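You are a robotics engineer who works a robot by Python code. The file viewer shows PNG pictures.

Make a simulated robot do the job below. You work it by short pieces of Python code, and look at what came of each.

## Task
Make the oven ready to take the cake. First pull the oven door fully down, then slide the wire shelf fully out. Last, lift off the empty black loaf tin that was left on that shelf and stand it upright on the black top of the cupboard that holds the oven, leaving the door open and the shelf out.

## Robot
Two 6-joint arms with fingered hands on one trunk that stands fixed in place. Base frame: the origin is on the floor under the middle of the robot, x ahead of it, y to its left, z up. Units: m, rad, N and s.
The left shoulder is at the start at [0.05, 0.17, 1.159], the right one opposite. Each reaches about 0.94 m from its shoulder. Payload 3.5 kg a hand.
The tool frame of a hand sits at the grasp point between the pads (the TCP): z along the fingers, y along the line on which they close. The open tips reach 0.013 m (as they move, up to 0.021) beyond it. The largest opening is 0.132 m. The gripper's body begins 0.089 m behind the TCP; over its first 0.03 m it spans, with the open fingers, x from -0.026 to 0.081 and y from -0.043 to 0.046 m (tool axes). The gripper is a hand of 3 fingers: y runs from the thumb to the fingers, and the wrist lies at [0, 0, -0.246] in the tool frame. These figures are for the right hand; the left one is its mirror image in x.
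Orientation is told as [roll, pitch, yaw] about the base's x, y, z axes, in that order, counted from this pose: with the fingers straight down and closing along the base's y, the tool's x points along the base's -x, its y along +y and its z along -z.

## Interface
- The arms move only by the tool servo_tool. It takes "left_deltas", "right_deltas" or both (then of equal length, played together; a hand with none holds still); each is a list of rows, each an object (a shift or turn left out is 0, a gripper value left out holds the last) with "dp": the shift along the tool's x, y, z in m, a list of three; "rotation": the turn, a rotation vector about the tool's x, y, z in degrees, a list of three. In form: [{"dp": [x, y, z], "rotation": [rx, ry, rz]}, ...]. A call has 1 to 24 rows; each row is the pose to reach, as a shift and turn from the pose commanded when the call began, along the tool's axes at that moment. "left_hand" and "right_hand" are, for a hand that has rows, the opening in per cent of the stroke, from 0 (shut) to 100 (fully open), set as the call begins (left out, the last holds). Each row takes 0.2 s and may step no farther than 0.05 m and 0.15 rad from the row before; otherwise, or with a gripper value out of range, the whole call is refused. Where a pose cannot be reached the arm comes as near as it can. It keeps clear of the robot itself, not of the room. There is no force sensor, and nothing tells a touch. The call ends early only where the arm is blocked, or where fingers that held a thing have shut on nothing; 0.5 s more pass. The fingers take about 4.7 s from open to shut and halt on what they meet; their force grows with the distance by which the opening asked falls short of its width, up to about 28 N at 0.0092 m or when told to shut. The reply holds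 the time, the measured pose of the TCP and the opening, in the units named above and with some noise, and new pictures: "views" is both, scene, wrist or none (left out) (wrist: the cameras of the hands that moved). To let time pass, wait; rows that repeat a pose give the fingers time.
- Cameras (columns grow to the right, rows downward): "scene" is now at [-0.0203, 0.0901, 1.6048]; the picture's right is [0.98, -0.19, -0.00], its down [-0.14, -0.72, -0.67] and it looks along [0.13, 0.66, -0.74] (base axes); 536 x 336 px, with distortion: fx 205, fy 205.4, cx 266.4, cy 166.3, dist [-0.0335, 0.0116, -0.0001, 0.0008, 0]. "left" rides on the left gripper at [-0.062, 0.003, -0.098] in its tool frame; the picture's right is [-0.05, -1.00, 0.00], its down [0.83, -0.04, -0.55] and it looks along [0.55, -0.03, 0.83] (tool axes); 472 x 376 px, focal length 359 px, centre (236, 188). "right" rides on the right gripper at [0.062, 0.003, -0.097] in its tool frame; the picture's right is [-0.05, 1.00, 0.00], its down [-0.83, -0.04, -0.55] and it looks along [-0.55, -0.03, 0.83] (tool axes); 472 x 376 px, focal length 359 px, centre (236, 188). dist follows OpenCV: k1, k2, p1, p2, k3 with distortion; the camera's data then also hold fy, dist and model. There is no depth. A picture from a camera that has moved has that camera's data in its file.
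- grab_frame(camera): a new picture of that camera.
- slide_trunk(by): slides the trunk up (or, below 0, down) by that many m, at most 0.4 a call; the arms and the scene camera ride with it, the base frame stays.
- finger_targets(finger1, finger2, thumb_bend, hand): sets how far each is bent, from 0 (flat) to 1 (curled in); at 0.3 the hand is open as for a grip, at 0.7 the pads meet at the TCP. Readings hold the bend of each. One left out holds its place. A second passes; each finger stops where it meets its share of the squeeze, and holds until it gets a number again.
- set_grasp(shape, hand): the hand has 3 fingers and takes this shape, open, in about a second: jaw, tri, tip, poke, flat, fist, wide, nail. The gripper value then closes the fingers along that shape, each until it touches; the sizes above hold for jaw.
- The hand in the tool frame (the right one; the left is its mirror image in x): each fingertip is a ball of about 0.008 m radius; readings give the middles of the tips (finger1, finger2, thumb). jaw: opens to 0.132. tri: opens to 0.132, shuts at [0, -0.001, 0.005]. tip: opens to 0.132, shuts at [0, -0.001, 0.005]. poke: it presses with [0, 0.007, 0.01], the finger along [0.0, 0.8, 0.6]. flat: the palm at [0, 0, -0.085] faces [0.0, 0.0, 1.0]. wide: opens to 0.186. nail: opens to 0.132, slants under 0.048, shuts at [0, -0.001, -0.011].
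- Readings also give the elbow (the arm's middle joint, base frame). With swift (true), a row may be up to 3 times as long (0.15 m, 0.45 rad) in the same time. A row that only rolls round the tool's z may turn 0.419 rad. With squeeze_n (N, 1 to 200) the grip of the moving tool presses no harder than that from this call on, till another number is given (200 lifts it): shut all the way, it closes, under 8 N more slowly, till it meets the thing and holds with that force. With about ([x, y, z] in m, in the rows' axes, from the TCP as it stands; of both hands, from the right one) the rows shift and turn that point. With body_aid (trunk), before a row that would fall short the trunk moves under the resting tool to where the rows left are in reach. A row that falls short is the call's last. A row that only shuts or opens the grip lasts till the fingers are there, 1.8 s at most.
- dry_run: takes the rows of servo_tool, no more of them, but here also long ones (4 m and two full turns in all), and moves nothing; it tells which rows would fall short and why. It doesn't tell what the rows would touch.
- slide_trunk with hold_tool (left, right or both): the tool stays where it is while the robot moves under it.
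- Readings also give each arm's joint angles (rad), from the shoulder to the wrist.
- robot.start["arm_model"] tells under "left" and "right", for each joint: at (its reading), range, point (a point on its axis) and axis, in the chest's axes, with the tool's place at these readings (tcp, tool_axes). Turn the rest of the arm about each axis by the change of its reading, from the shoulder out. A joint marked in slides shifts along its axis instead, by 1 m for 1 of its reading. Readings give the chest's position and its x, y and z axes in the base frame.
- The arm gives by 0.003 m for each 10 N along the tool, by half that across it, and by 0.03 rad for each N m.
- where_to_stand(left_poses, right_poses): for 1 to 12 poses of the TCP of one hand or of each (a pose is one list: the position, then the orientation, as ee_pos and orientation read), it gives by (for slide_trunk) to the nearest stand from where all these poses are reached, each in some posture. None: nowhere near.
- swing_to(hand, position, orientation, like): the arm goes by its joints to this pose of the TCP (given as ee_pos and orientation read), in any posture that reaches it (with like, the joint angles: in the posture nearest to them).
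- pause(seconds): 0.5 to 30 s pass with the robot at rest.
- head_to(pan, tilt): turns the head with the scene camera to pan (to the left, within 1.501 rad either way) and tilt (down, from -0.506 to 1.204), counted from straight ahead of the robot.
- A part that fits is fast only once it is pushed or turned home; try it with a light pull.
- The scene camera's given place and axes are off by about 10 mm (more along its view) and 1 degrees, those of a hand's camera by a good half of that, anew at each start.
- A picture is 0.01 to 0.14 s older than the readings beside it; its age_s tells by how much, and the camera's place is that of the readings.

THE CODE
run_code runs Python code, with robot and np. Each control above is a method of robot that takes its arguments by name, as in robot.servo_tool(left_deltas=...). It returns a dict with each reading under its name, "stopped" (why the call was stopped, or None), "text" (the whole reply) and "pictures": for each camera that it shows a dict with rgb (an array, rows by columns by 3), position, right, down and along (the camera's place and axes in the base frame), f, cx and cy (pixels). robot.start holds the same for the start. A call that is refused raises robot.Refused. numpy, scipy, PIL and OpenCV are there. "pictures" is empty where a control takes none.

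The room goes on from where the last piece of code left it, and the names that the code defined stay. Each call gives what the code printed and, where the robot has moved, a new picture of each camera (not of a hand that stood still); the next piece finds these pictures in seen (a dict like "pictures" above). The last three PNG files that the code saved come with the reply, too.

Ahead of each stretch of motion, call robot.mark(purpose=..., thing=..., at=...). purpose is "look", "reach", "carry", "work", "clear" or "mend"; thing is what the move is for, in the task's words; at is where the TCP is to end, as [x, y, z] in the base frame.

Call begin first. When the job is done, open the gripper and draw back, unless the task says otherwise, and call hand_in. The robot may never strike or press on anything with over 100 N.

Request:
begin()

```text
The code runs in /workdir/runs/start0.
time_s: 0.0
left_ee_pos: [0.683, 0.1706, 1.1172]
left_orientation: [-0.001, 0.003, -0.001]
left_opening: 0.1322
left_shape: jaw
left_bend: [0.3, 0.3, 0.3]
left_fingertips: [[-0.0116, 0.0734, 0.006], [0.0117, 0.0735, 0.0056], [-0.0002, -0.0752, 0.004]]
left_joint angles: [0.0, 1.887, 0.0, 0.244, 0.0, -1.887, 1.571]
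left_elbow: [0.5862, 0.17, 1.3381]
right_ee_pos: [0.6839, -0.1703, 1.0798]
right_orientation: [0.004, 0.0, 0.0]
right_opening: 0.132
right_shape: jaw
right_bend: [0.3, 0.3, 0.3]
right_fingertips: [[0.0115, 0.0742, 0.005], [-0.012, 0.0737, 0.0047], [0.0001, -0.0754, 0.0035]]
right_joint angles: [0.002, 1.831, 0.0, 0.234, 0.003, -1.829, -1.571]
right_elbow: [0.5854, -0.1707, 1.3007]
trunk travel left (down, up): [-0.644, 0.066]
chest position: [0.0013, -0.0017, 1.1578]
chest axes: [[1.0, 0.0, -0.0012], [0.0, 1.0, 0.0], [0.0012, 0.0, 1.0]]
head pan, tilt: [1.375, 0.831]
at 0 s; pictures: scene, right, left
```

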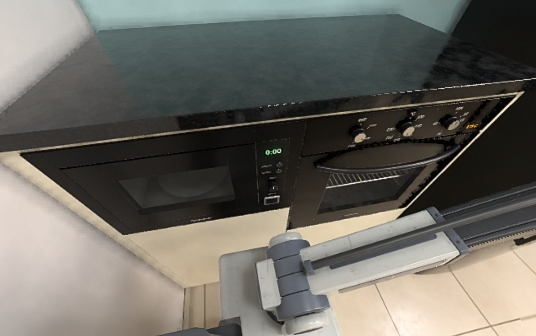

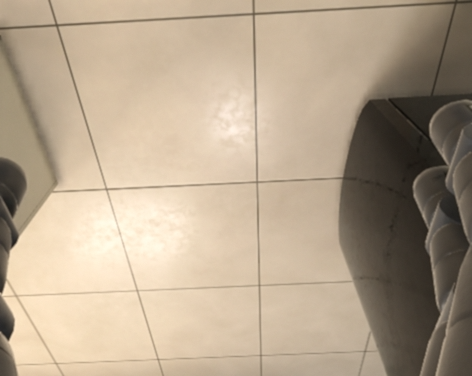

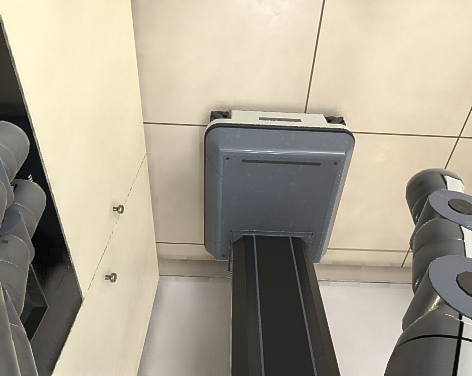

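```python
import json, cv2
from PIL import Image
s=robot.start
print(s.keys())
for k,v in s.items():
    if k not in('pictures','text'): print(k,v)
for c,p in s['pictures'].items():
    print(c,{k:v for k,v in p.items() if k!='rgb'})
def save(p,name,sc=3,box=None):
    im=Image.fromarray(np.asarray(p['rgb']).astype(np.uint8))
    if box: im=im.crop(box)
    im=im.resize((int(im.width*sc),int(im.height*sc)),Image.LANCZOS); im.save(name)
save(s['pictures']['scene'],'s0.png',3)
```

```text
dict_keys(['stopped', 'text', 'time_s', 'left_ee_pos', 'left_orientation', 'left_opening', 'left_shape', 'left_bend', 'left_fingertips', 'left_joint angles', 'left_elbow', 'right_ee_pos', 'right_orientation', 'right_opening', 'right_shape', 'right_bend', 'right_fingertips', 'right_joint angles', 'right_elbow', 'trunk travel left (down, up)', 'chest position', 'chest axes', 'head pan, tilt', 'pictures', 'arm_model'])
stopped None
time_s 0.0
left_ee_pos [0.683, 0.1706, 1.1172]
left_orientation [-0.001, 0.003, -0.001]
left_opening 0.1322
left_shape jaw
left_bend [0.3, 0.3, 0.3]
left_fingertips [[-0.0116, 0.0734, 0.006], [0.0117, 0.0735, 0.0056], [-0.0002, -0.0752, 0.004]]
left_joint angles [0.0, 1.887, 0.0, 0.244, 0.0, -1.887, 1.571]
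left_elbow [0.5862, 0.17, 1.3381]
right_ee_pos [0.6839, -0.1703, 1.0798]
right_orientation [0.004, 0.0, 0.0]
right_opening 0.132
right_shape jaw
right_bend [0.3, 0.3, 0.3]
right_fingertips [[0.0115, 0.0742, 0.005], [-0.012, 0.0737, 0.0047], [0.0001, -0.0754, 0.0035]]
right_joint angles [0.002, 1.831, 0.0, 0.234, 0.003, -1.829, -1.571]
right_elbow [0.5854, -0.1707, 1.3007]
trunk travel left (down, up) [-0.644, 0.066]
chest position [0.0013, -0.0017, 1.1578]
chest axes [[1.0, 0.0, -0.0012], [0.0, 1.0, 0.0], [0.0012, 0.0, 1.0]]
head pan, tilt [1.375, 0.831]
arm_model {'left': {'at': [0.0, 1.88653, 0.0, 0.24504, 0.0, -1.88635, 1.5708], 'range': [[-1.8675, 1.8675], [0.66323, 2.40855], [0.0, 0.0], [0.0, 0.27925], [-2.86234, 2.86234], [-2.00713, 2.00713], [-3.00197, 3.00197]], 'point': [[0.0488, 0.17, -0.1292], [0.0486, 0.17, 0.0008], [0.3337, 0.17, 0.0943], [0.5854, 0.17, 0.1769], [0.5854, 0.17, 0.1769], [0.6805, 0.17, 0.2081], [0.6806, 0.17, 0.1431]], 'axis': [[-0.0012, 0.0, 1.0], [0.0, -1.0, 0.0], [0.0, 0.0, 0.0], [0.9502, 0.0, 0.3117], [-0.9502, 0.0, -0.3117], [0.0, -1.0, -0.0001], [-0.0014, -0.0001, 1.0]], 'slides': [False, False, False, True, False, False, False], 'tcp': [0.6808, 0.17, -0.0383], 'tool_axes': [[-1.0, 0.0001, -0.0014], [0.0001, 1.0, 0.0001], [0.0014, 0.0001, -1.0]]}, 'right': {'at': [0.00122, 1.83015, 0.0, 0.23387, 0.00297, -1.82928, -1.57115], 'range': [[-1.8675, 1.8675], [0.66323, 2.40855], [0.0, 0.0], [0.0, 0.27925], [-2.86234, 2.86234], [-2.00713, 2.00713], [-3.00197, 3.00197]], 'point': [[0.0488, -0.17, -0.1292], [0.0486, -0.17, 0.0008], [0.3385, -0.1703, 0.0781], [0.5837, -0.1706, 0.1435], [0.5837, -0.1706, 0.1435], [0.6804, -0.1707, 0.1693], [0.6805, -0.1705, 0.1043]], 'axis': [[0.0012, 0.0, -1.0], [-0.0011, -1.0, 0.0], [0.0, 0.0, 0.0], [0.9662, -0.0011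, 0.2577], [0.9662, -0.0011, 0.2577], [-0.0004, -1.0, -0.0029], [0.0021, 0.0029, -1.0]], 'slides': [False, False, False, True, False, False, False], 'tcp': [0.6809, -0.17, -0.0771], 'tool_axes': [[-1.0, 0.0, -0.0021], [-0.0001, 1.0, 0.0029], [0.0021, 0.0029, -1.0]]}}
scene {'position': array([-0.0203,  0.0901,  1.6048]), 'right': array([ 0.981 , -0.1938, -0.0012]), 'down': array([-0.144 , -0.7248, -0.6737]), 'along': array([ 0.1297,  0.6611, -0.739 ]), 'f': 205.0, 'cx': 266.4, 'cy': 166.3, 'fy': 205.4, 'dist': array([-0.0335,  0.0116, -0.0001,  0.0008,  0.    ]), 'model': 'radial', 'age_s': 0.035}
right {'position': array([ 0.6211, -0.1671,  1.1765]), 'right': array([0.0522, 0.9986, 0.0034]), 'down': array([ 0.8304, -0.0453,  0.5553]), 'along': array([ 0.5546, -0.0262, -0.8317]), 'f': 358.7, 'cx': 236.0, 'cy': 188.0, 'age_s': 0.032}
left {'position': array([0.7453, 0.1741, 1.2155]), 'right': array([ 5.410e-02, -9.986e-01,  7.000e-04]), 'down': array([-0.8302, -0.0446,  0.5558]), 'along': array([-0.555 , -0.0306, -0.8314]), 'f': 358.7, 'cx': 236.0, 'cy': 188.0, 'age_s': 0.039}
at 0 s; pictures: s0.png
```

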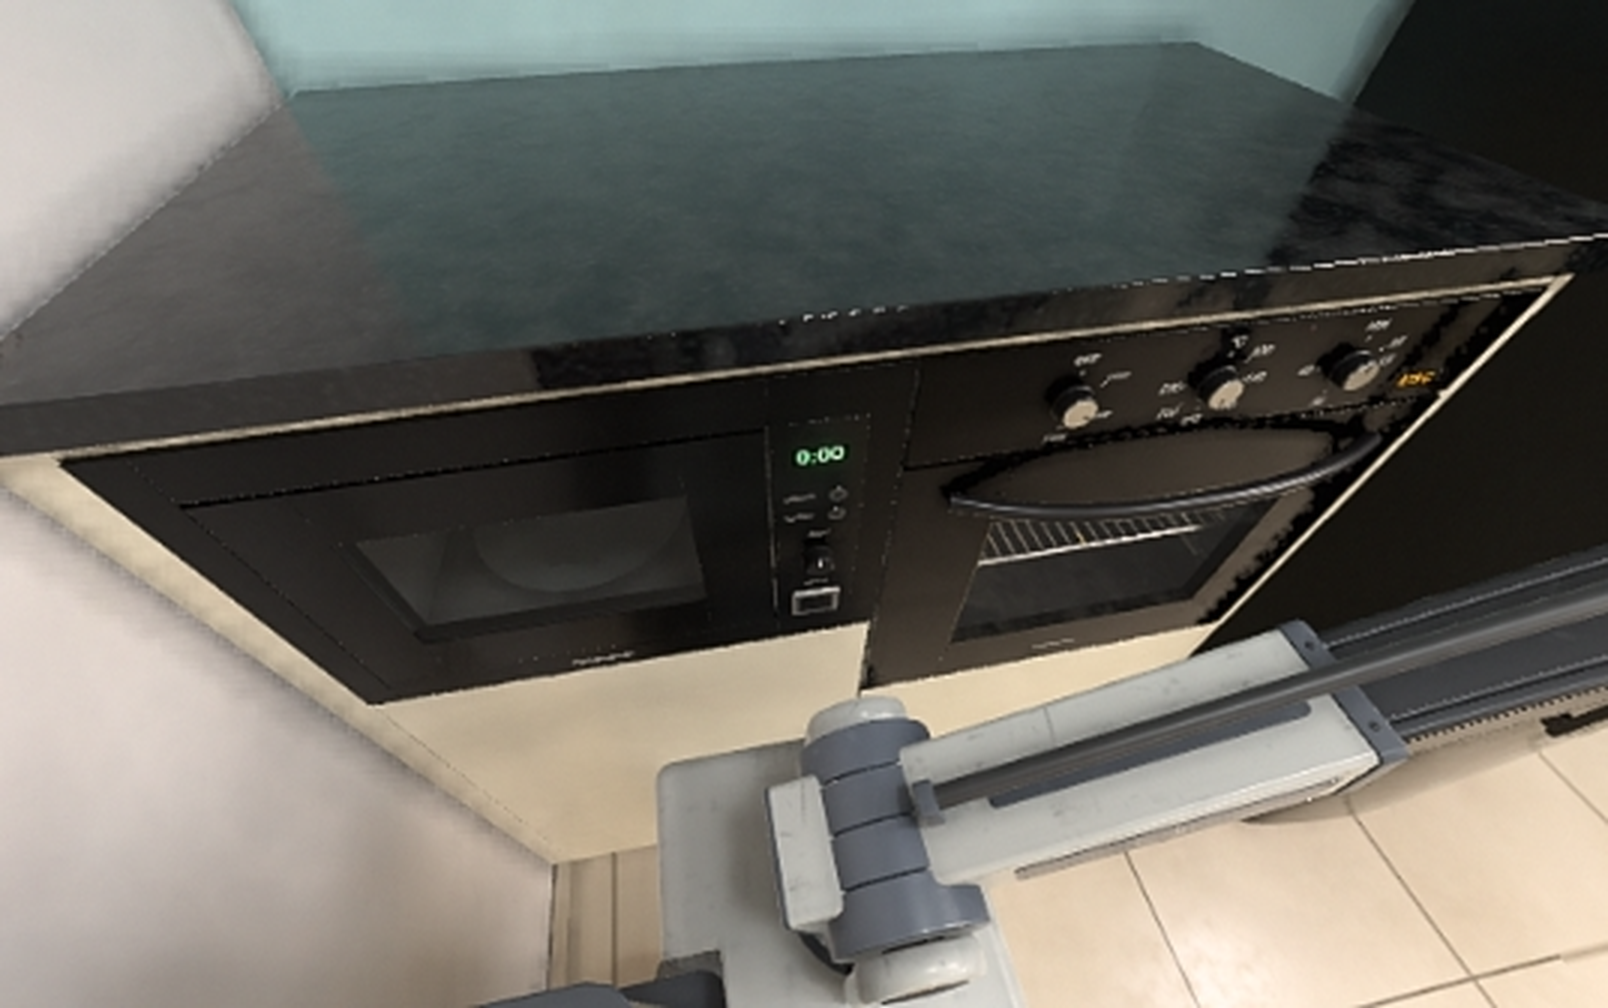

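```python
P0=robot.start['pictures']
def ray(p,u,v):
    if 'dist' in p:
        K=np.array([[p['f'],0,p['cx']],[0,p.get('fy',p['f']),p['cy']],[0,0,1]])
        x,y=cv2.undistortPointsIter(np.array([[[u,v]]],float),K,np.array(p['dist']),None,None,(3,100,1e-9))[0,0]
    else:
        x=(u-p['cx'])/p['f']; y=(v-p['cy'])/p['f']
    d=np.array(p['along'])+x*np.array(p['right'])+y*np.array(p['down'])
    return np.array(p['position']),d/np.linalg.norm(d)
def hit(p,u,v,ax,val):
    o,d=ray(p,u,v); return o+d*(val-o[ax])/d[ax]
def proj(p,X):
    X=np.atleast_2d(X)-p['position']
    c=np.stack([X@p['right'],X@p['down'],X@p['along']],1)
    x=c[:,0]/c[:,2]; y=c[:,1]/c[:,2]
    if 'dist' in p:
        k1,k2,p1,p2,k3=p['dist']; r=x*x+y*y; g=1+k1*r+k2*r*r+k3*r**3
        x,y=x*g+2*p1*x*y+p2*(r+2*x*x), y*g+p1*(r+2*y*y)+2*p2*x*y
    return np.stack([p['cx']+p['f']*x,p['cy']+p.get('fy',p['f'])*y],1)
def tri(obs):
    A=np.zeros((3,3));b=np.zeros(3)
    for p,u,v in obs:
        o,d=ray(p,u,v);M=np.eye(3)-np.outer(d,d);A+=M;b+=M@o
    X=np.linalg.solve(A,b)
    return X,[np.round(proj(p,X)[0]-[u,v],1) for p,u,v in obs]
np.set_printoptions(precision=4,suppress=True)
print(hit(P0['scene'],185,287.5,2,0))
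print(hit(P0['left'],159,277,2,0),hit(P0['left'],131,0,2,0))
robot.mark(purpose="look",thing="oven door",at=[0.683,0.1706,1.1172])
r=robot.head_to(pan=0.65,tilt=0.85)
P1=r['pictures']['scene']; print({k:v for k,v in P1.items() if k!='rgb'})
save(P1,'s1.png',3)
```

```text
[-0.5156  0.5187  0.    ]
[-0.6086  0.4767  0.    ] [0.5984 0.4827 0.    ]
{'position': array([0.0344, 0.055 , 1.6025]), 'right': array([ 0.6044, -0.7967, -0.0007]), 'down': array([-0.5998, -0.4545, -0.6586]), 'along': array([ 0.5243,  0.3985, -0.7525]), 'f': 205.0, 'cx': 266.4, 'cy': 166.3, 'fy': 205.4, 'dist': array([-0.0335,  0.0116, -0.0001,  0.0008,  0.    ]), 'model': 'radial', 'age_s': 0.02}
at 1 s; pictures: scene, s1.png
```

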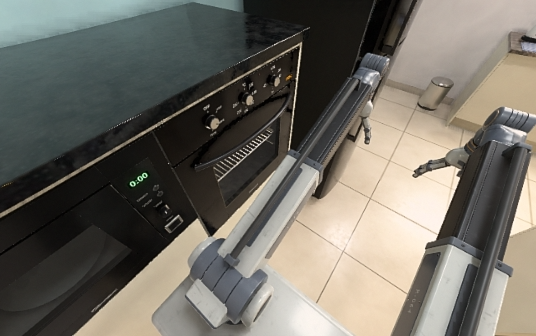

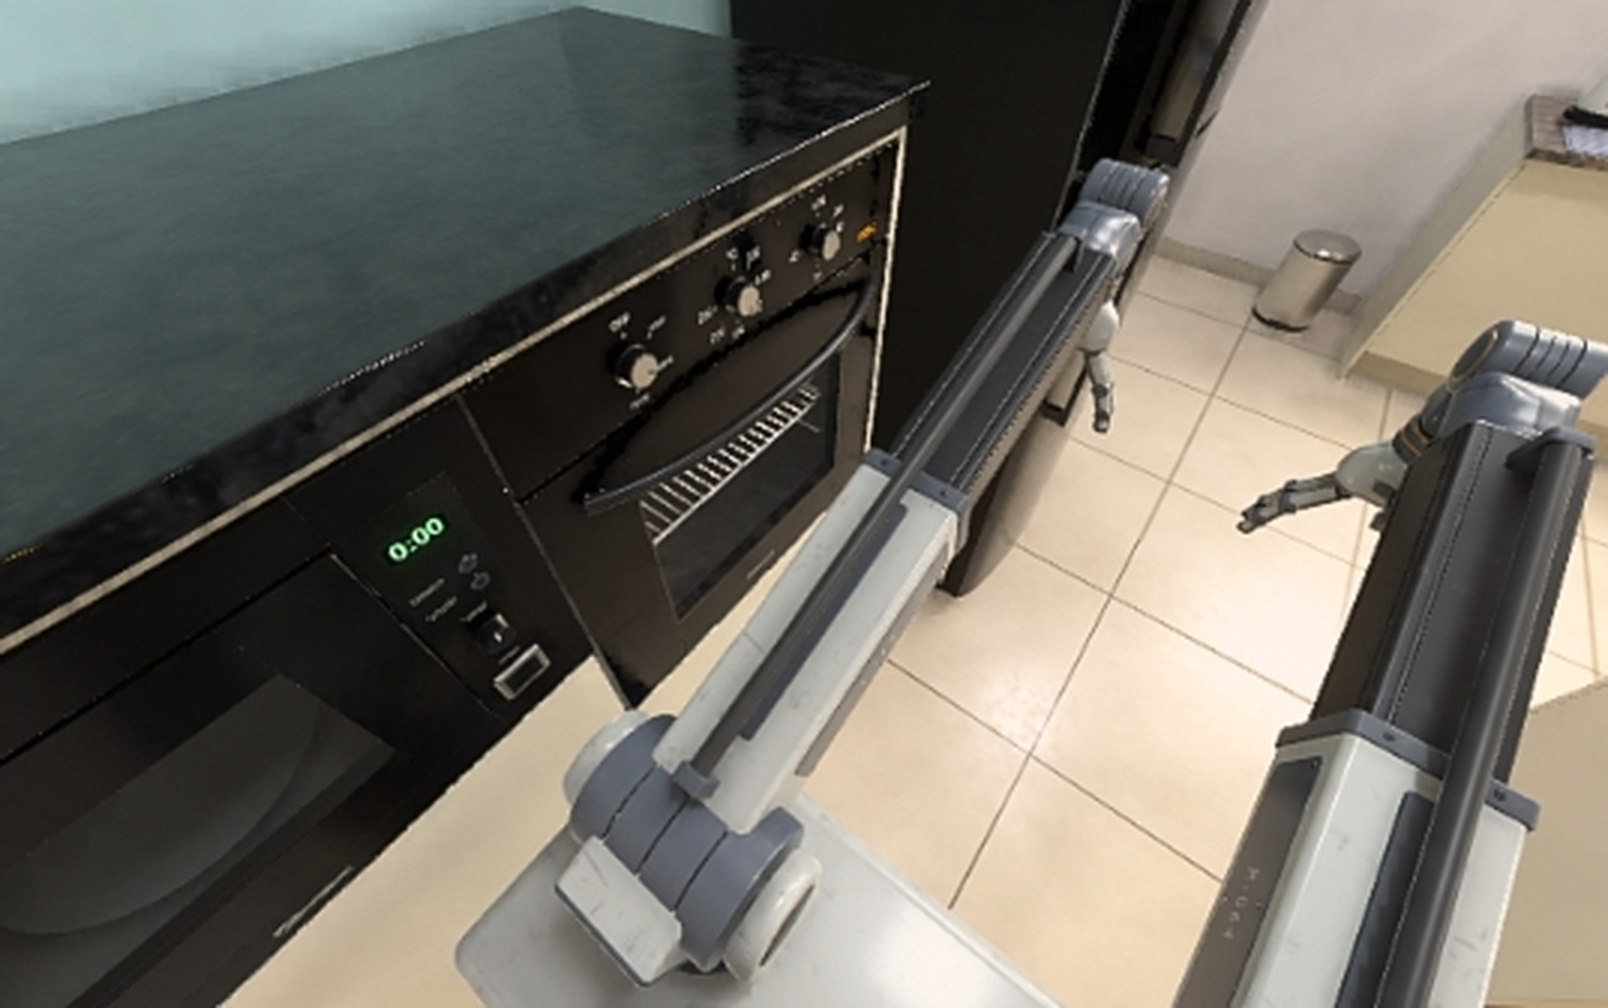

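```python
S0=P0['scene']
pairs={'knob1':((1080,411),(642,371)),'knob2':((1224,393),(749,300)),'knob3':((1358,376),(829,244)),'clock':((820,456),(416,539)),
'doorTL':((905,468),(521,503)),'doorBL':((863,689),(631,708)),'hL':((952,499),(590,502)),'disp':((1416,379),(866,233)),'winBL':((951,643),(679,622)),'btn':((815,600),(521,673)),'mwBR':((866,622),(594,655)),'topback':((1194,42),(580,7)),'frameTR':((1568,277),(903,129))}
for k,(a,b) in pairs.items():
    a=np.array(a)/3-1/3;b=np.array(b)/3-1/3
    print(k,tri([(S0,*a),(P1,*b)]),hit(S0,*a,1,0.46),hit(P1,*b,1,0.46))
def enh(p,name,sc,box,g=0.5):
    a=(255*(np.asarray(p['rgb'])/255.)**g).astype(np.uint8)
    save({'rgb':a},name,sc,box)
enh(S0,'a.png',6,(270,70,536,250)); enh(P1,'b.png',6,(150,10,400,250));enh(P0['left'],'c.png',3,None,0.7)
```

```text
knob1 (array([0.3727, 0.5341, 1.1832]), [array([-0.1,  0.3]), array([-0.1, -0.3])]) [0.307  0.46   1.2545] [0.3204 0.46   1.2471]
knob2 (array([0.5973, 0.5708, 1.1487]), [array([ 0.1, -0.3]), array([0. , 0.2])]) [0.4551 0.46   1.2529] [0.4763 0.46   1.2471]
knob3 (array([0.755 , 0.5491, 1.1703]), [array([ 0.6, -0.9]), array([-0. ,  0.8])]) [0.6048 0.46   1.2516] [0.6248 0.46   1.2514]
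clock (array([0.0947, 0.5644, 1.1401]), [array([-0.1,  0.2]), array([-0.1, -0.2])]) [0.0695 0.46   1.243 ] [0.0822 0.46   1.2342]
doorTL (array([0.2036, 0.58  , 1.0837]), [array([-0.1,  0.6]), array([-0.2, -0.6])]) [0.1489 0.46   1.2134] [0.1647 0.46   1.2002]
doorBL (array([0.2265, 0.6432, 0.3601]), [array([ 0.2, -0.5]), array([0.1, 0.6])]) [0.1441 0.46   0.7673] [0.1677 0.46   0.7518]
hL (array([0.2953, 0.6107, 0.9781]), [array([-0. ,  0.2]), array([-0.1, -0.2])]) [0.204  0.46   1.1602] [0.2245 0.46   1.1468]
disp (array([0.872 , 0.5578, 1.1418]), [array([ 0.3, -0.5]), array([-0. ,  0.5])]) [0.6858 0.46   1.2367] [0.7087 0.46   1.2334]
winBL (array([0.3757, 0.6116, 0.55  ]), [array([-0.1,  0.3]), array([-0.1, -0.3])]) [0.2605 0.46   0.859 ] [0.2828 0.46   0.8344]
btn (array([0.0999, 0.5904, 0.8135]), [array([-0.1,  0.4]), array([-0.1, -0.4])]) [0.0689 0.46   1.022 ] [0.0835 0.46   1.0036]
mwBR (array([0.2273, 0.6867, 0.5536]), [array([-0.1,  0.2]), array([-0.1, -0.2])]) [0.1333 0.46   0.9545] [0.1579 0.46   0.9285]
topback (array([1.004 , 1.3529, 1.3391]), [array([ 0. , -0.1]), array([-0. ,  0.1])]) [0.2797 0.46   1.5268] [0.337  0.46   1.5205]
frameTR (array([0.9184, 0.5371, 1.2857]), [array([ 0.9, -0.9]), array([-0.1,  0.8])]) [0.7567 0.46   1.3381] [0.7769 0.46   1.339 ]
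at 1 s; pictures: a.png, b.png, c.png
```

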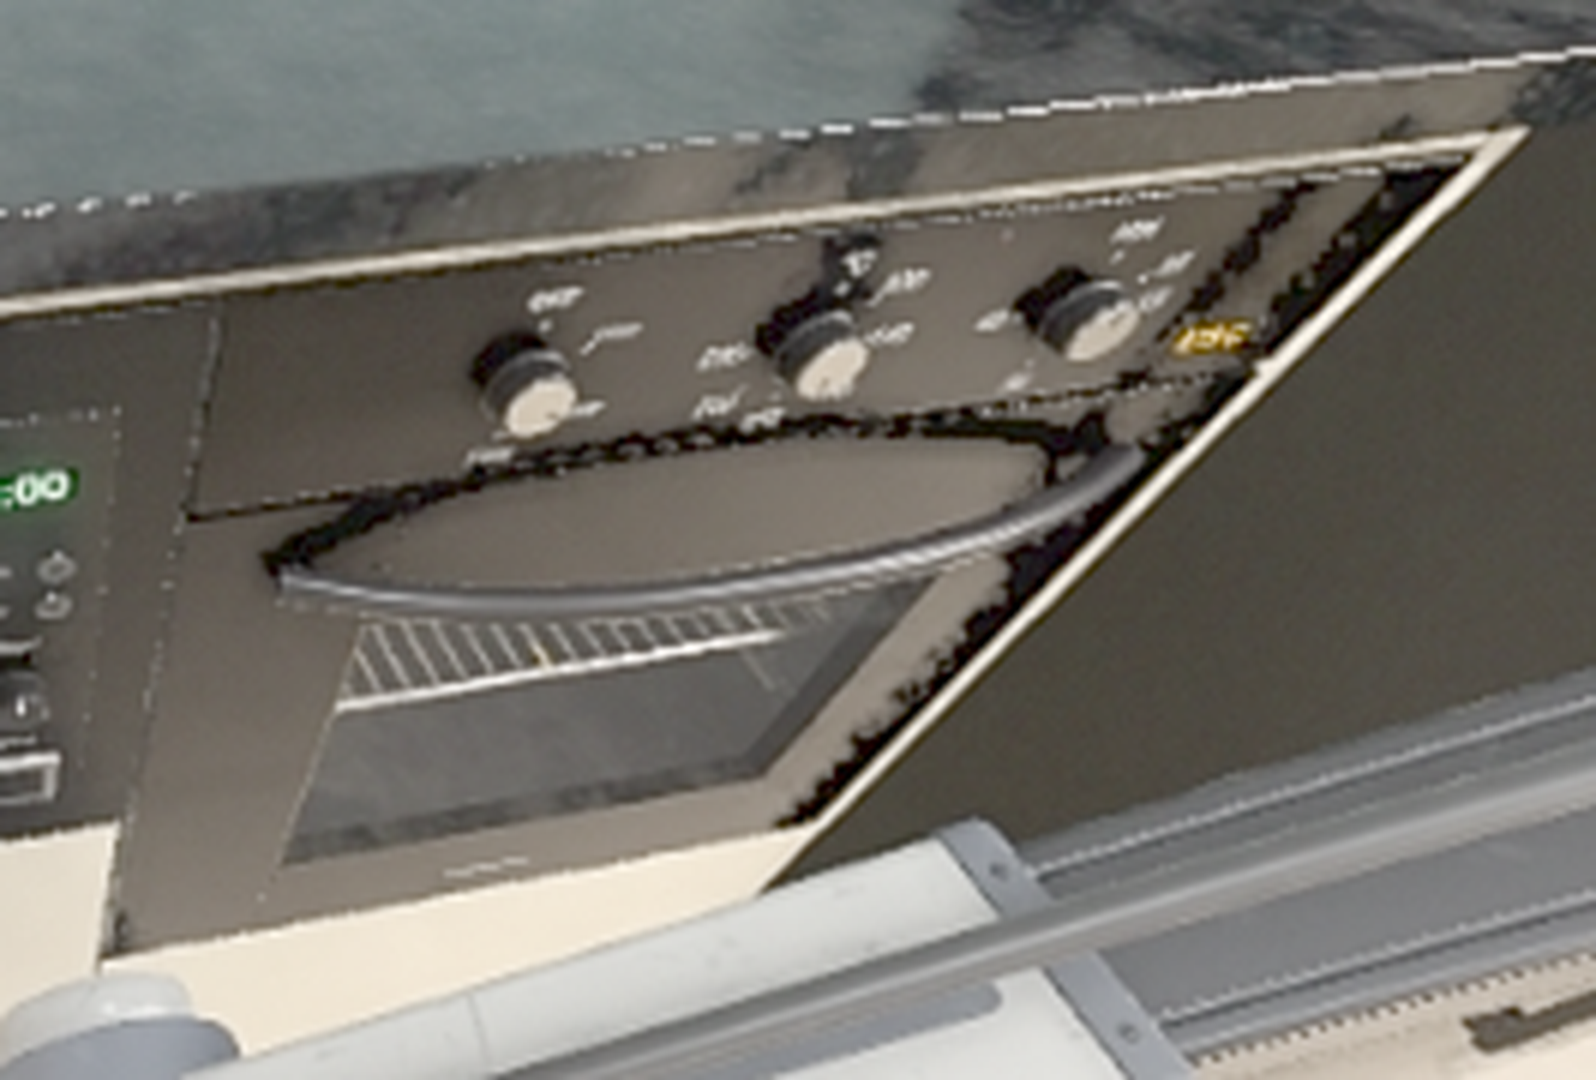

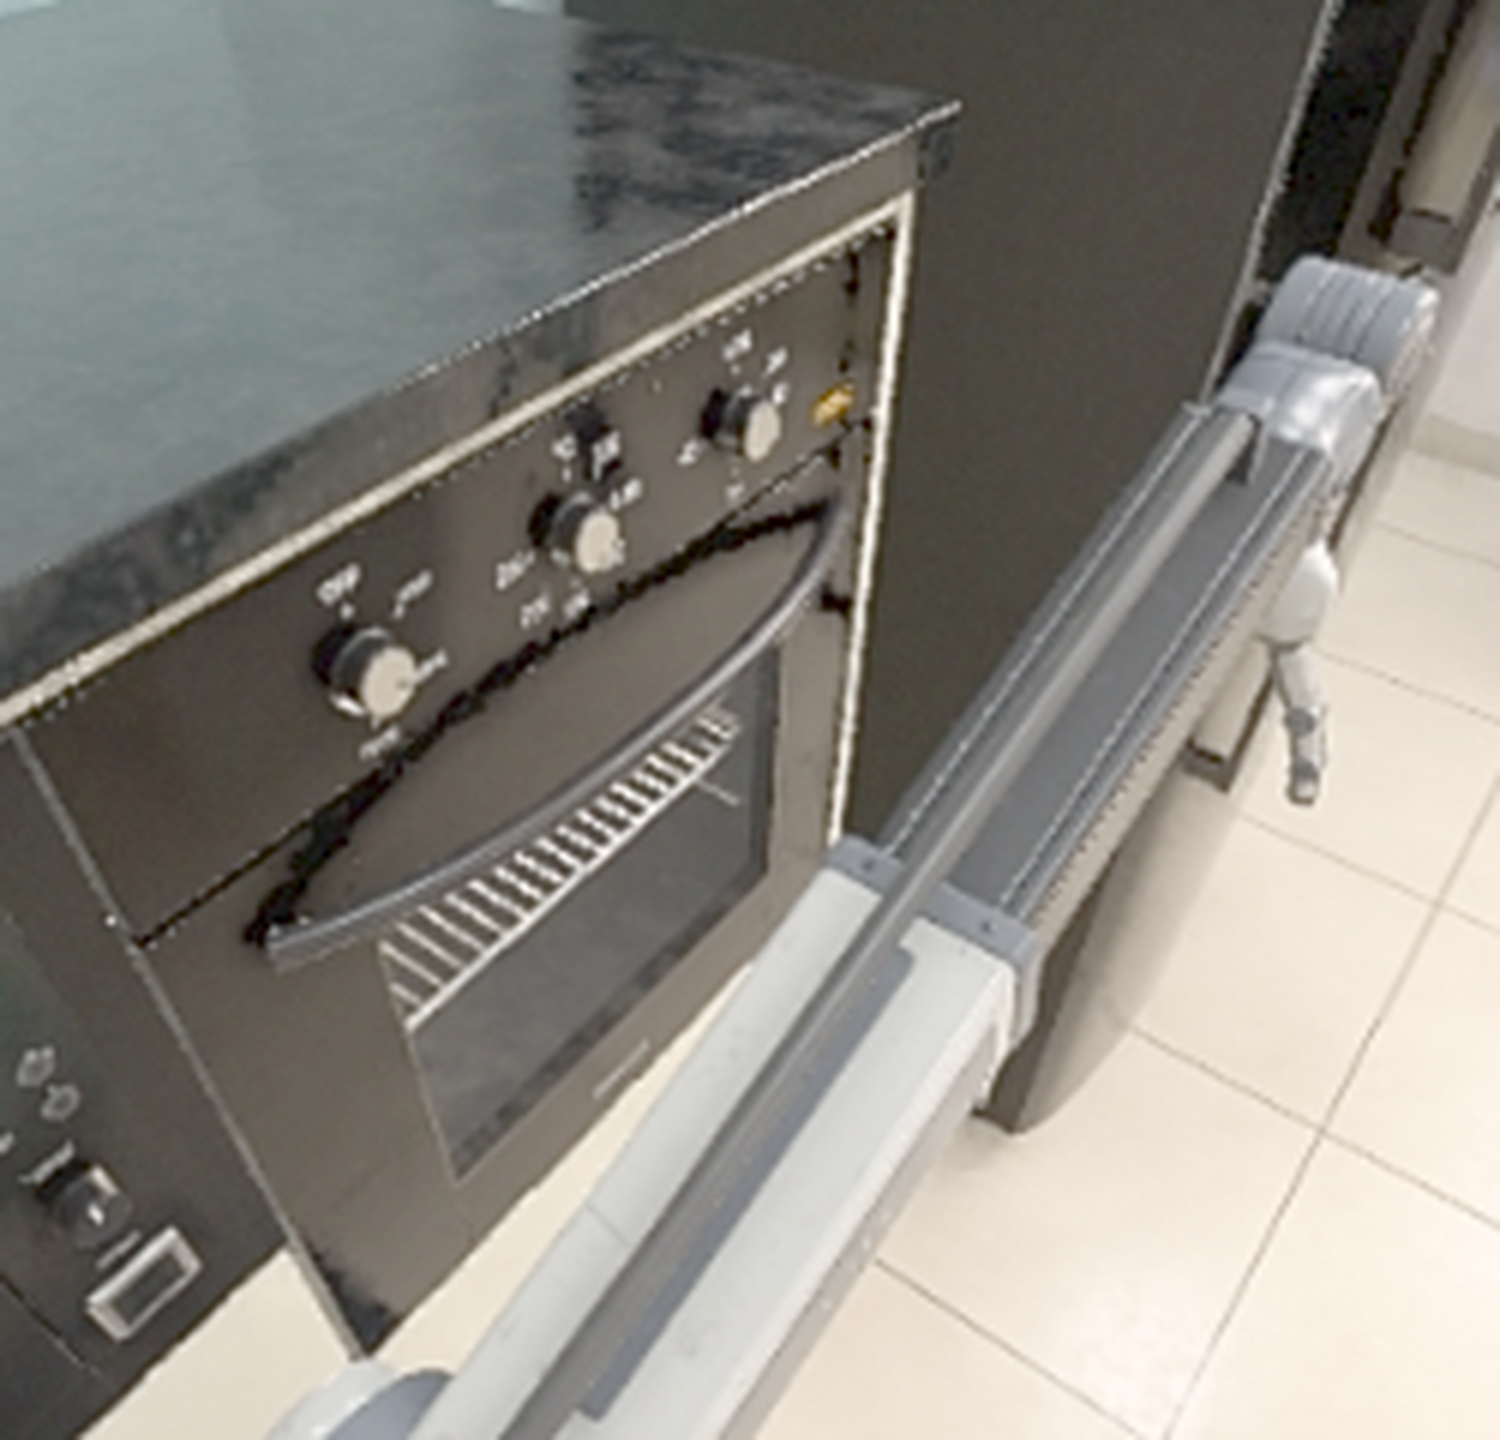

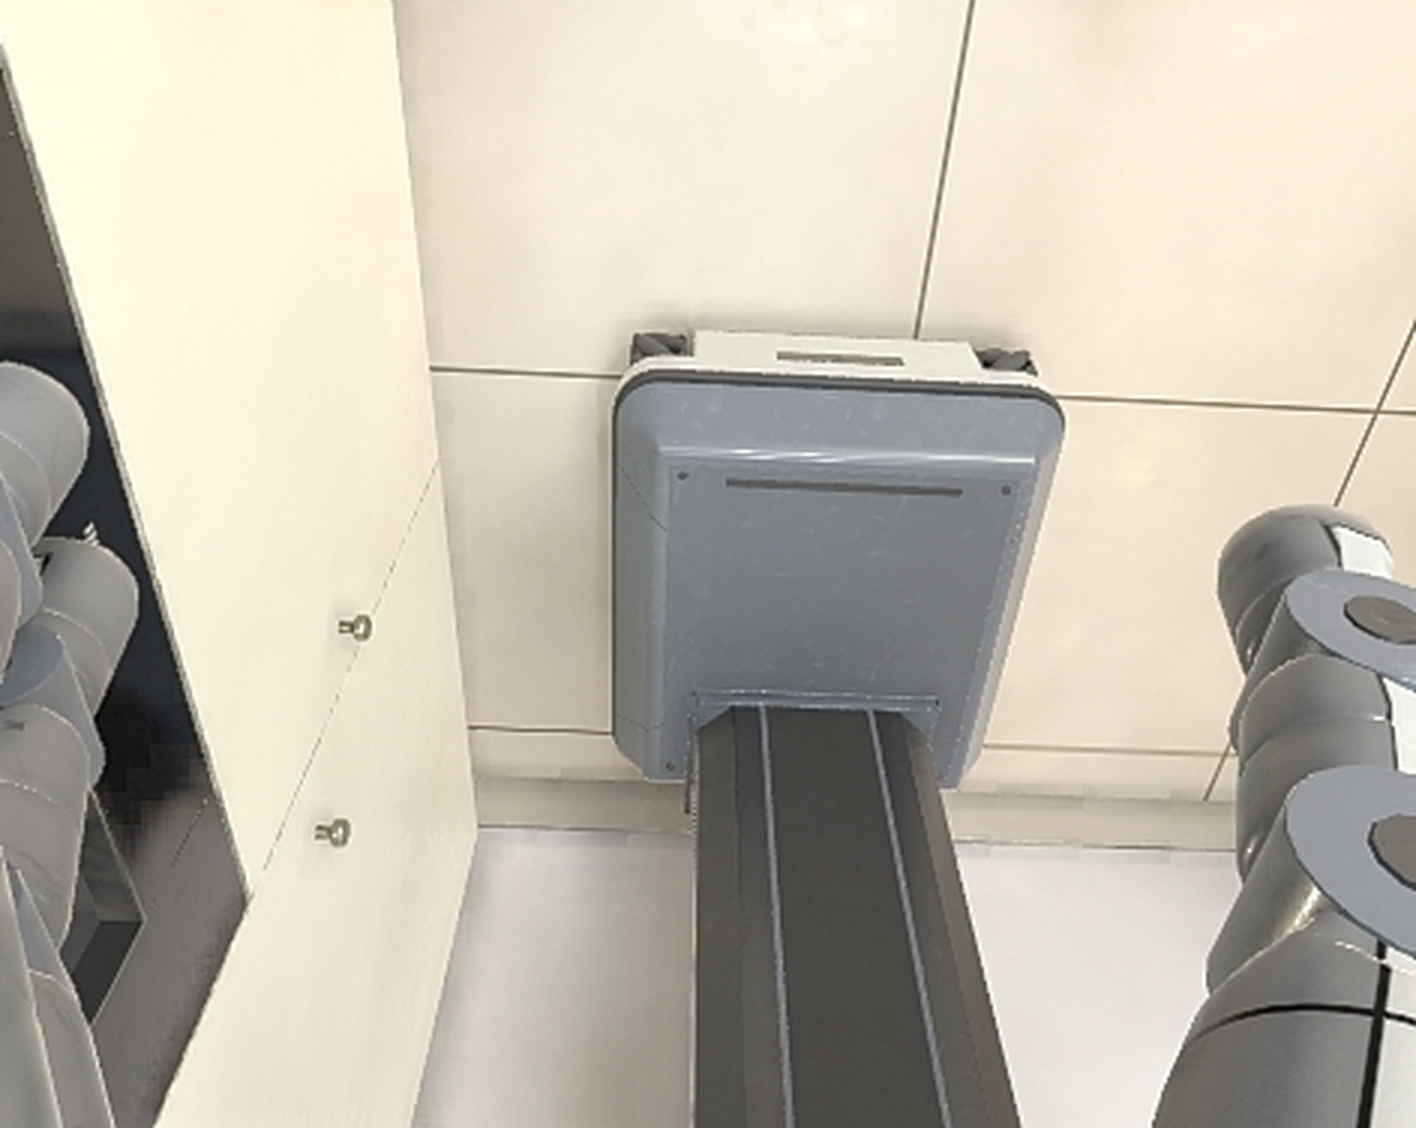

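```python
def grab(cam,n=6):
    ps=[]
    for i in range(n):
        g=robot.grab_frame(camera=cam); ps.append(g['pictures'][cam])
    p=dict(ps[-1]); p['rgb']=np.mean([q['rgb'] for q in ps],0)
    for k in('position','right','down','along'): p[k]=np.mean([q[k] for q in ps],0)
    return p
S1=grab('scene'); L0=grab('left'); R0=grab('right')
robot.mark(purpose="reach",thing="oven door handle",at=[0.683,0.1706,1.177])
r=robot.slide_trunk(by=0.06); print(r['text'])
S2=grab('scene'); L1=grab('left'); R1=grab('right')
for p in (S1,S2,L0,L1): print({k:v for k,v in p.items() if k in('position','right','down','along')})
enh(S1,'a.png',6,(150,10,400,250));enh(S2,'b.png',6,(150,10,400,250))
```

```text
time_s: 2.8
left_ee_pos: [0.6827, 0.169, 1.1767]
left_orientation: [-0.001, 0.003, -0.001]
left_opening: 0.1322
left_shape: jaw
left_bend: [0.3, 0.3, 0.3]
left_fingertips: [[-0.0116, 0.0734, 0.006], [0.0117, 0.0735, 0.0056], [-0.0002, -0.0752, 0.004]]
left_joint angles: [0.0, 1.887, 0.0, 0.246, 0.0, -1.888, 1.571]
left_elbow: [0.5876, 0.1696, 1.389]
right_ee_pos: [0.6835, -0.1699, 1.139]
right_orientation: [0.004, 0.001, 0.0]
right_opening: 0.132
right_shape: jaw
right_bend: [0.3, 0.3, 0.3]
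right_fingertips: [[0.0115, 0.0742, 0.005], [-0.012, 0.0737, 0.0047], [0.0001, -0.0754, 0.0035]]
right_joint angles: [0.0, 1.831, 0.0, 0.236, 0.003, -1.833, -1.571]
right_elbow: [0.5843, -0.1687, 1.3612]
trunk travel left (down, up): [-0.704, 0.006]
chest position: [0.0008, -0.0007, 1.2176]
chest axes: [[1.0, 0.0, -0.0013], [0.0, 1.0, 0.0], [0.0013, 0.0, 1.0]]
head pan, tilt: [0.649, 0.852]
{'position': array([0.0344, 0.055 , 1.6025]), 'right': array([ 0.6044, -0.7967, -0.0007]), 'down': array([-0.5998, -0.4545, -0.6586]), 'along': array([ 0.5243,  0.3985, -0.7525])}
{'position': array([0.0347, 0.055 , 1.6613]), 'right': array([ 0.6043, -0.7968, -0.0008]), 'down': array([-0.6   , -0.4544, -0.6585]), 'along': array([ 0.5243,  0.3984, -0.7526])}
{'position': array([0.7453, 0.1738, 1.2156]), 'right': array([ 0.0541, -0.9986,  0.0007]), 'down': array([-0.8296, -0.0446,  0.5566]), 'along': array([-0.5558, -0.0306, -0.8308])}
{'position': array([0.7463, 0.1722, 1.275 ]), 'right': array([ 0.0526, -0.9987, -0.0008]), 'down': array([-0.83  , -0.0442,  0.5559]), 'along': array([-0.5552, -0.0285, -0.8312])}
at 3 s; pictures: scene, right, left, a.png, b.png
```

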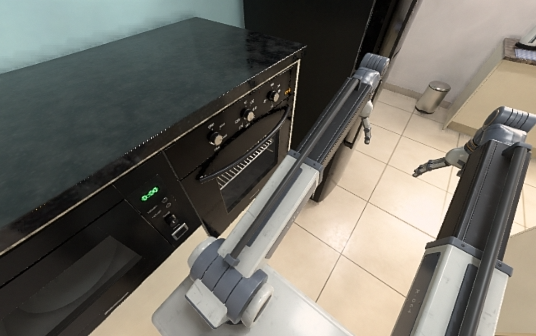

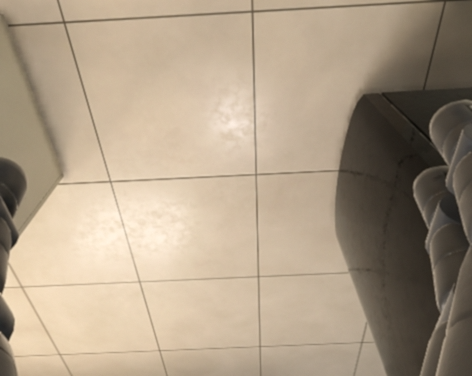

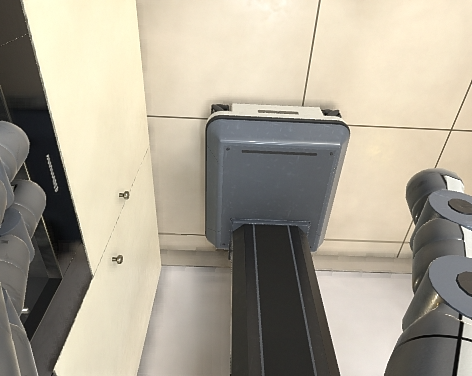

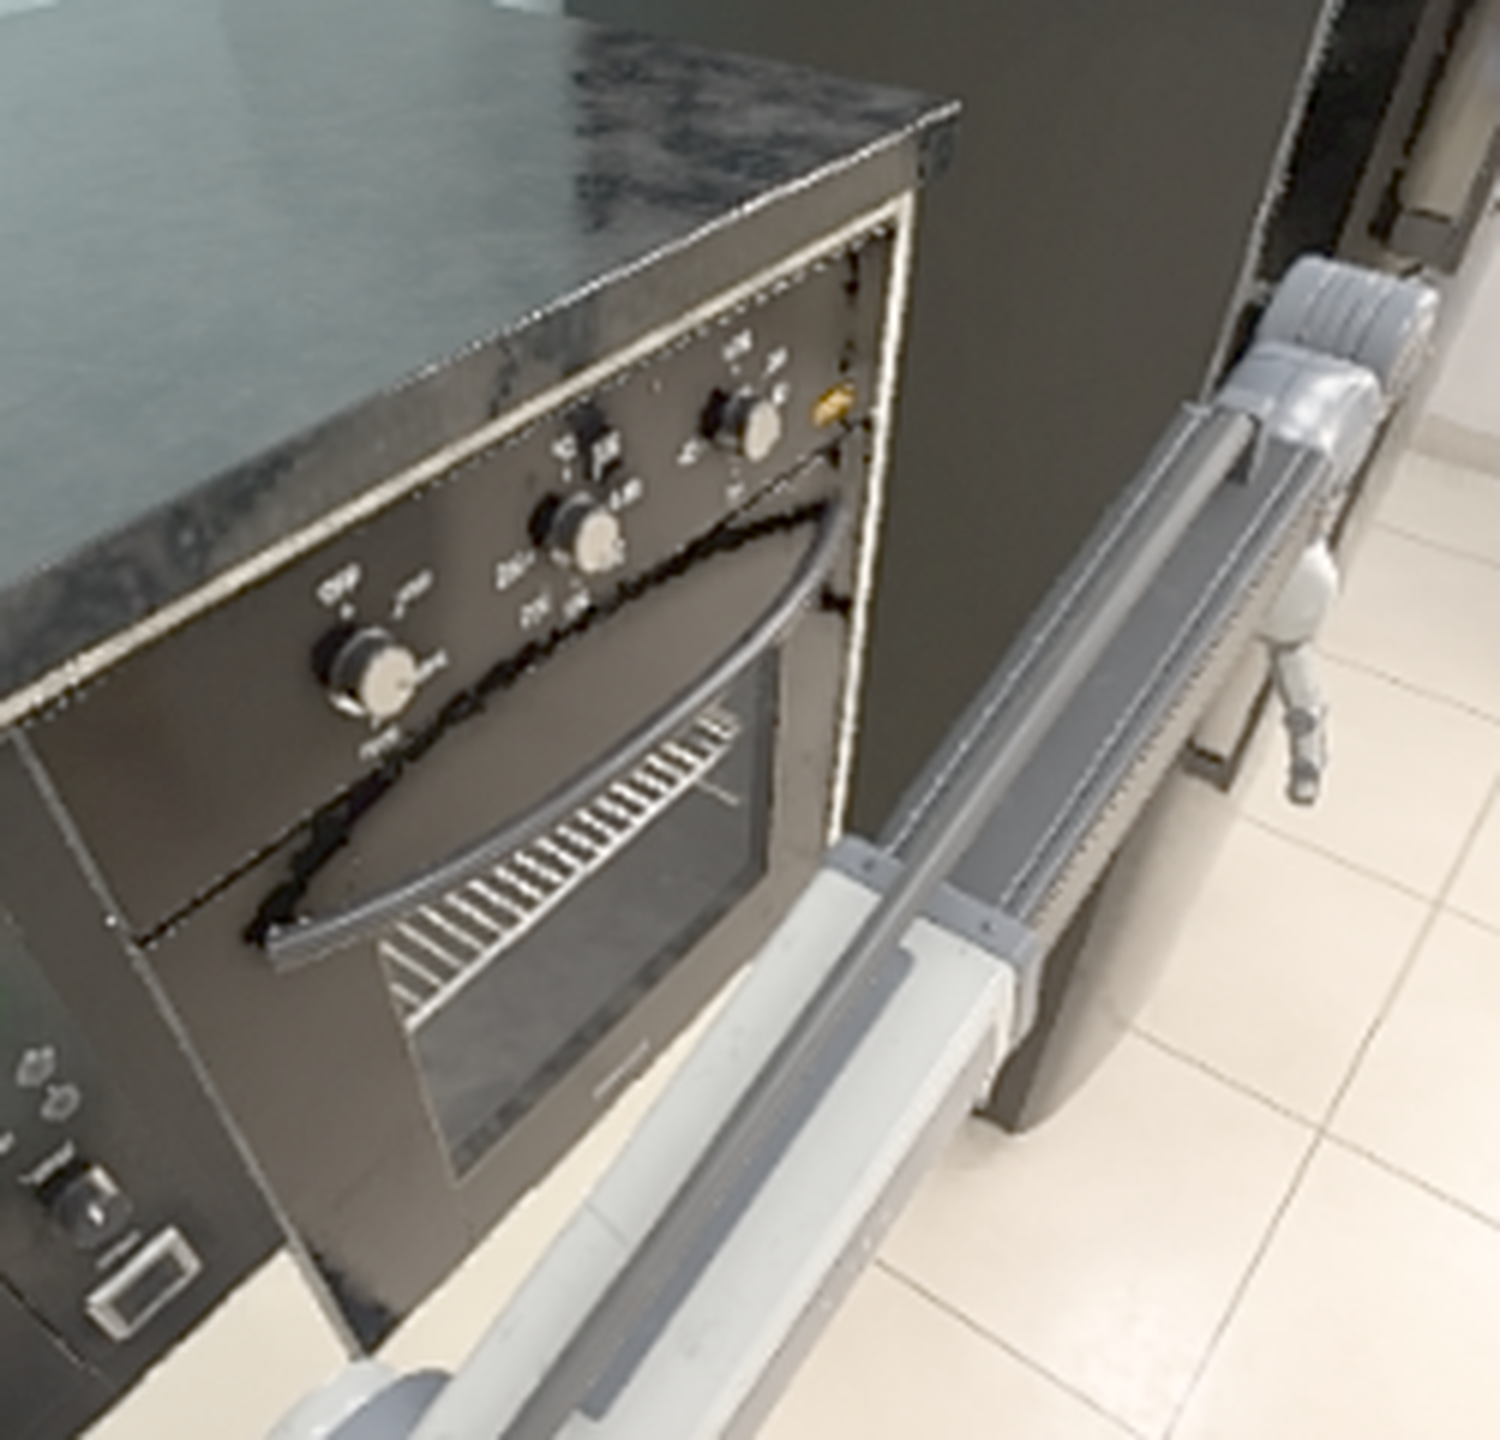

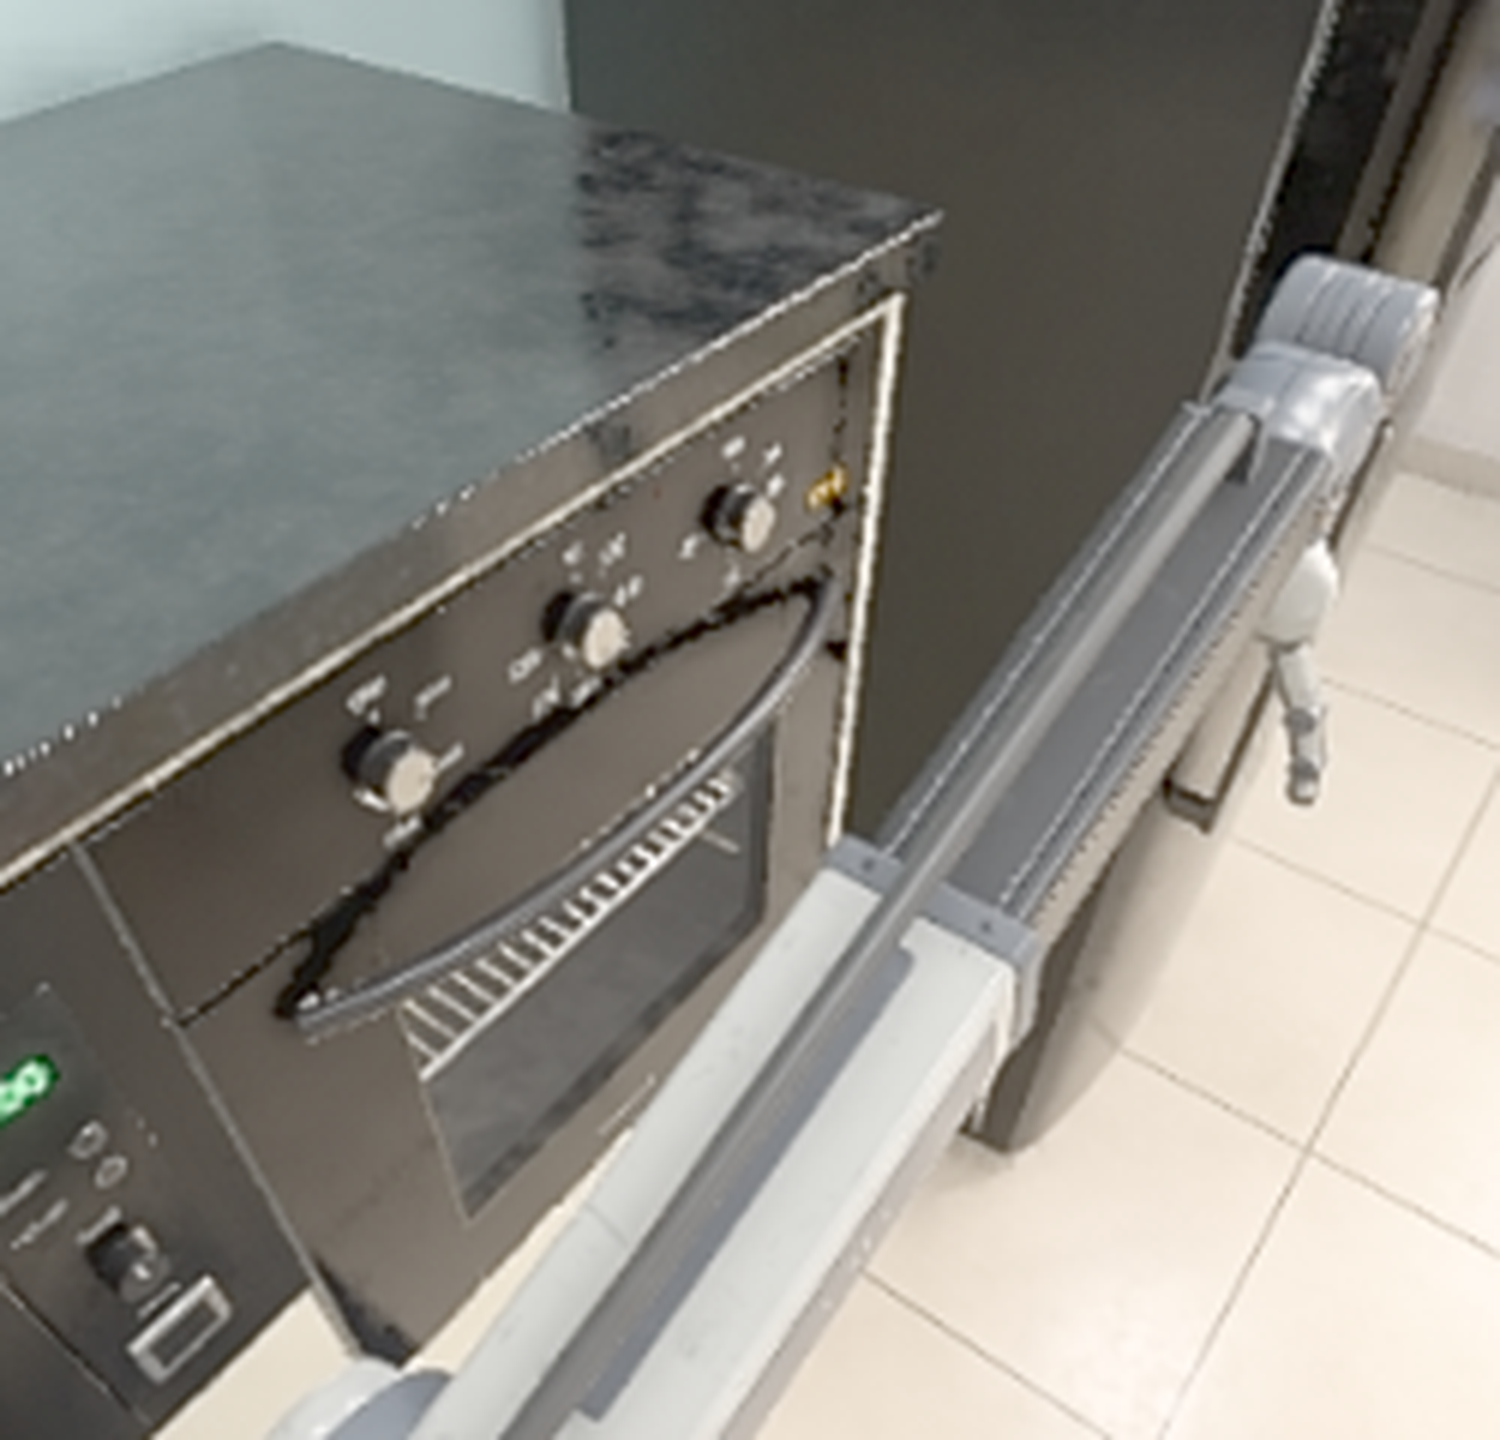

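```python
from scipy.spatial.transform import Rotation as Rot, Slerp
from scipy.optimize import least_squares
def cr(x0,y0,sc): return lambda u,v:(x0+u/sc-0.5,y0+v/sc-0.5)
c0=cr(270,70,6);c1=cr(150,10,6);c3=cr(0,0,3)
V={'S0':(S0,'scene'),'S1':(S1,'scene'),'S2':(S2,'scene'),'L0':(P0['left'],'left'),'L1':(L1,'left'),'R0':(R0,'right')}
OBS=[]
def add(v,c,**k):
    for n,uv in k.items(): OBS.append((v,n,*c(*uv)))
add('S0',c0,knob1=(540,404),knob2=(829,366),knob3=(1098,332),doorTL=(188,519),hL=(283,576),hR=(1132,455),winBL=(279,866),winBR=(765,775),frameTR=(1527,128),disp=(1213,338),OFF=(555,298),doorBL=(102,960),logo=(485,866))
add('S0',c3,clock=(820,456),btn=(815,600),topback=(1194,42))
add('S1',c1,knob1=(388,682),knob2=(598,541),knob3=(760,429),doorTL=(140,946),hL=(272,938),hR=(832,500),winBL=(457,1184),winBR=(765,872),frameTR=(912,192),disp=(832,405),OFF=(339,585),topc=(960,103),f1=(1323,1133),f2=(1436,907),lth=(1302,788),logo=(622,1070))
add('S1',c3,clock=(416,539),btn=(521,673),topback=(580,7),f0=(1031,753))
add('S2',c1,knob1=(410,783),knob2=(604,640),knob3=(756,524),doorTL=(180,1024),hL=(301,1018),hR=(825,585),winBL=(470,1219),winBR=(763,921),frameTR=(902,294),disp=(826,488),OFF=(365,695),topc=(943,212),f1=(1308,1154),f2=(1420,933),btn=(180,1328),topback=(275,42))
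add('L0',c3,doorBL=(248,903),winBL=(145,917))
print(hit(S1,*c3(1031,753),2,0),hit(S1,*c1(1323,1133),2,0),hit(S1,*c1(1436,907),2,0))
print([hit(R0,*uv,2,0) for uv in[(254,13),(257.5,181.5),(259.5,285)]])
print(hit(L0,*c3(970,0),2,0),hit(L0,*c3(917,338),2,0))
enh(L1,'a.png',6,(0,100,160,330),0.6);enh(R0,'b.png',4,(150,0,472,376),0.8);enh(S1,'c.png',6,(290,110,536,300),0.8)
```

```text
[ 0.8229 -0.0861  0.    ] [ 1.4148 -0.092   0.    ] [ 2.0088 -0.0959 -0.    ]
[array([ 0.7821, -0.1183,  0.    ]), array([ 1.3781, -0.1193,  0.    ]), array([ 1.9699, -0.1209,  0.    ])]
[ 0.6298 -0.0956  0.    ] [ 0.271  -0.1002  0.    ]
at 3 s; pictures: a.png, b.png, c.png
```

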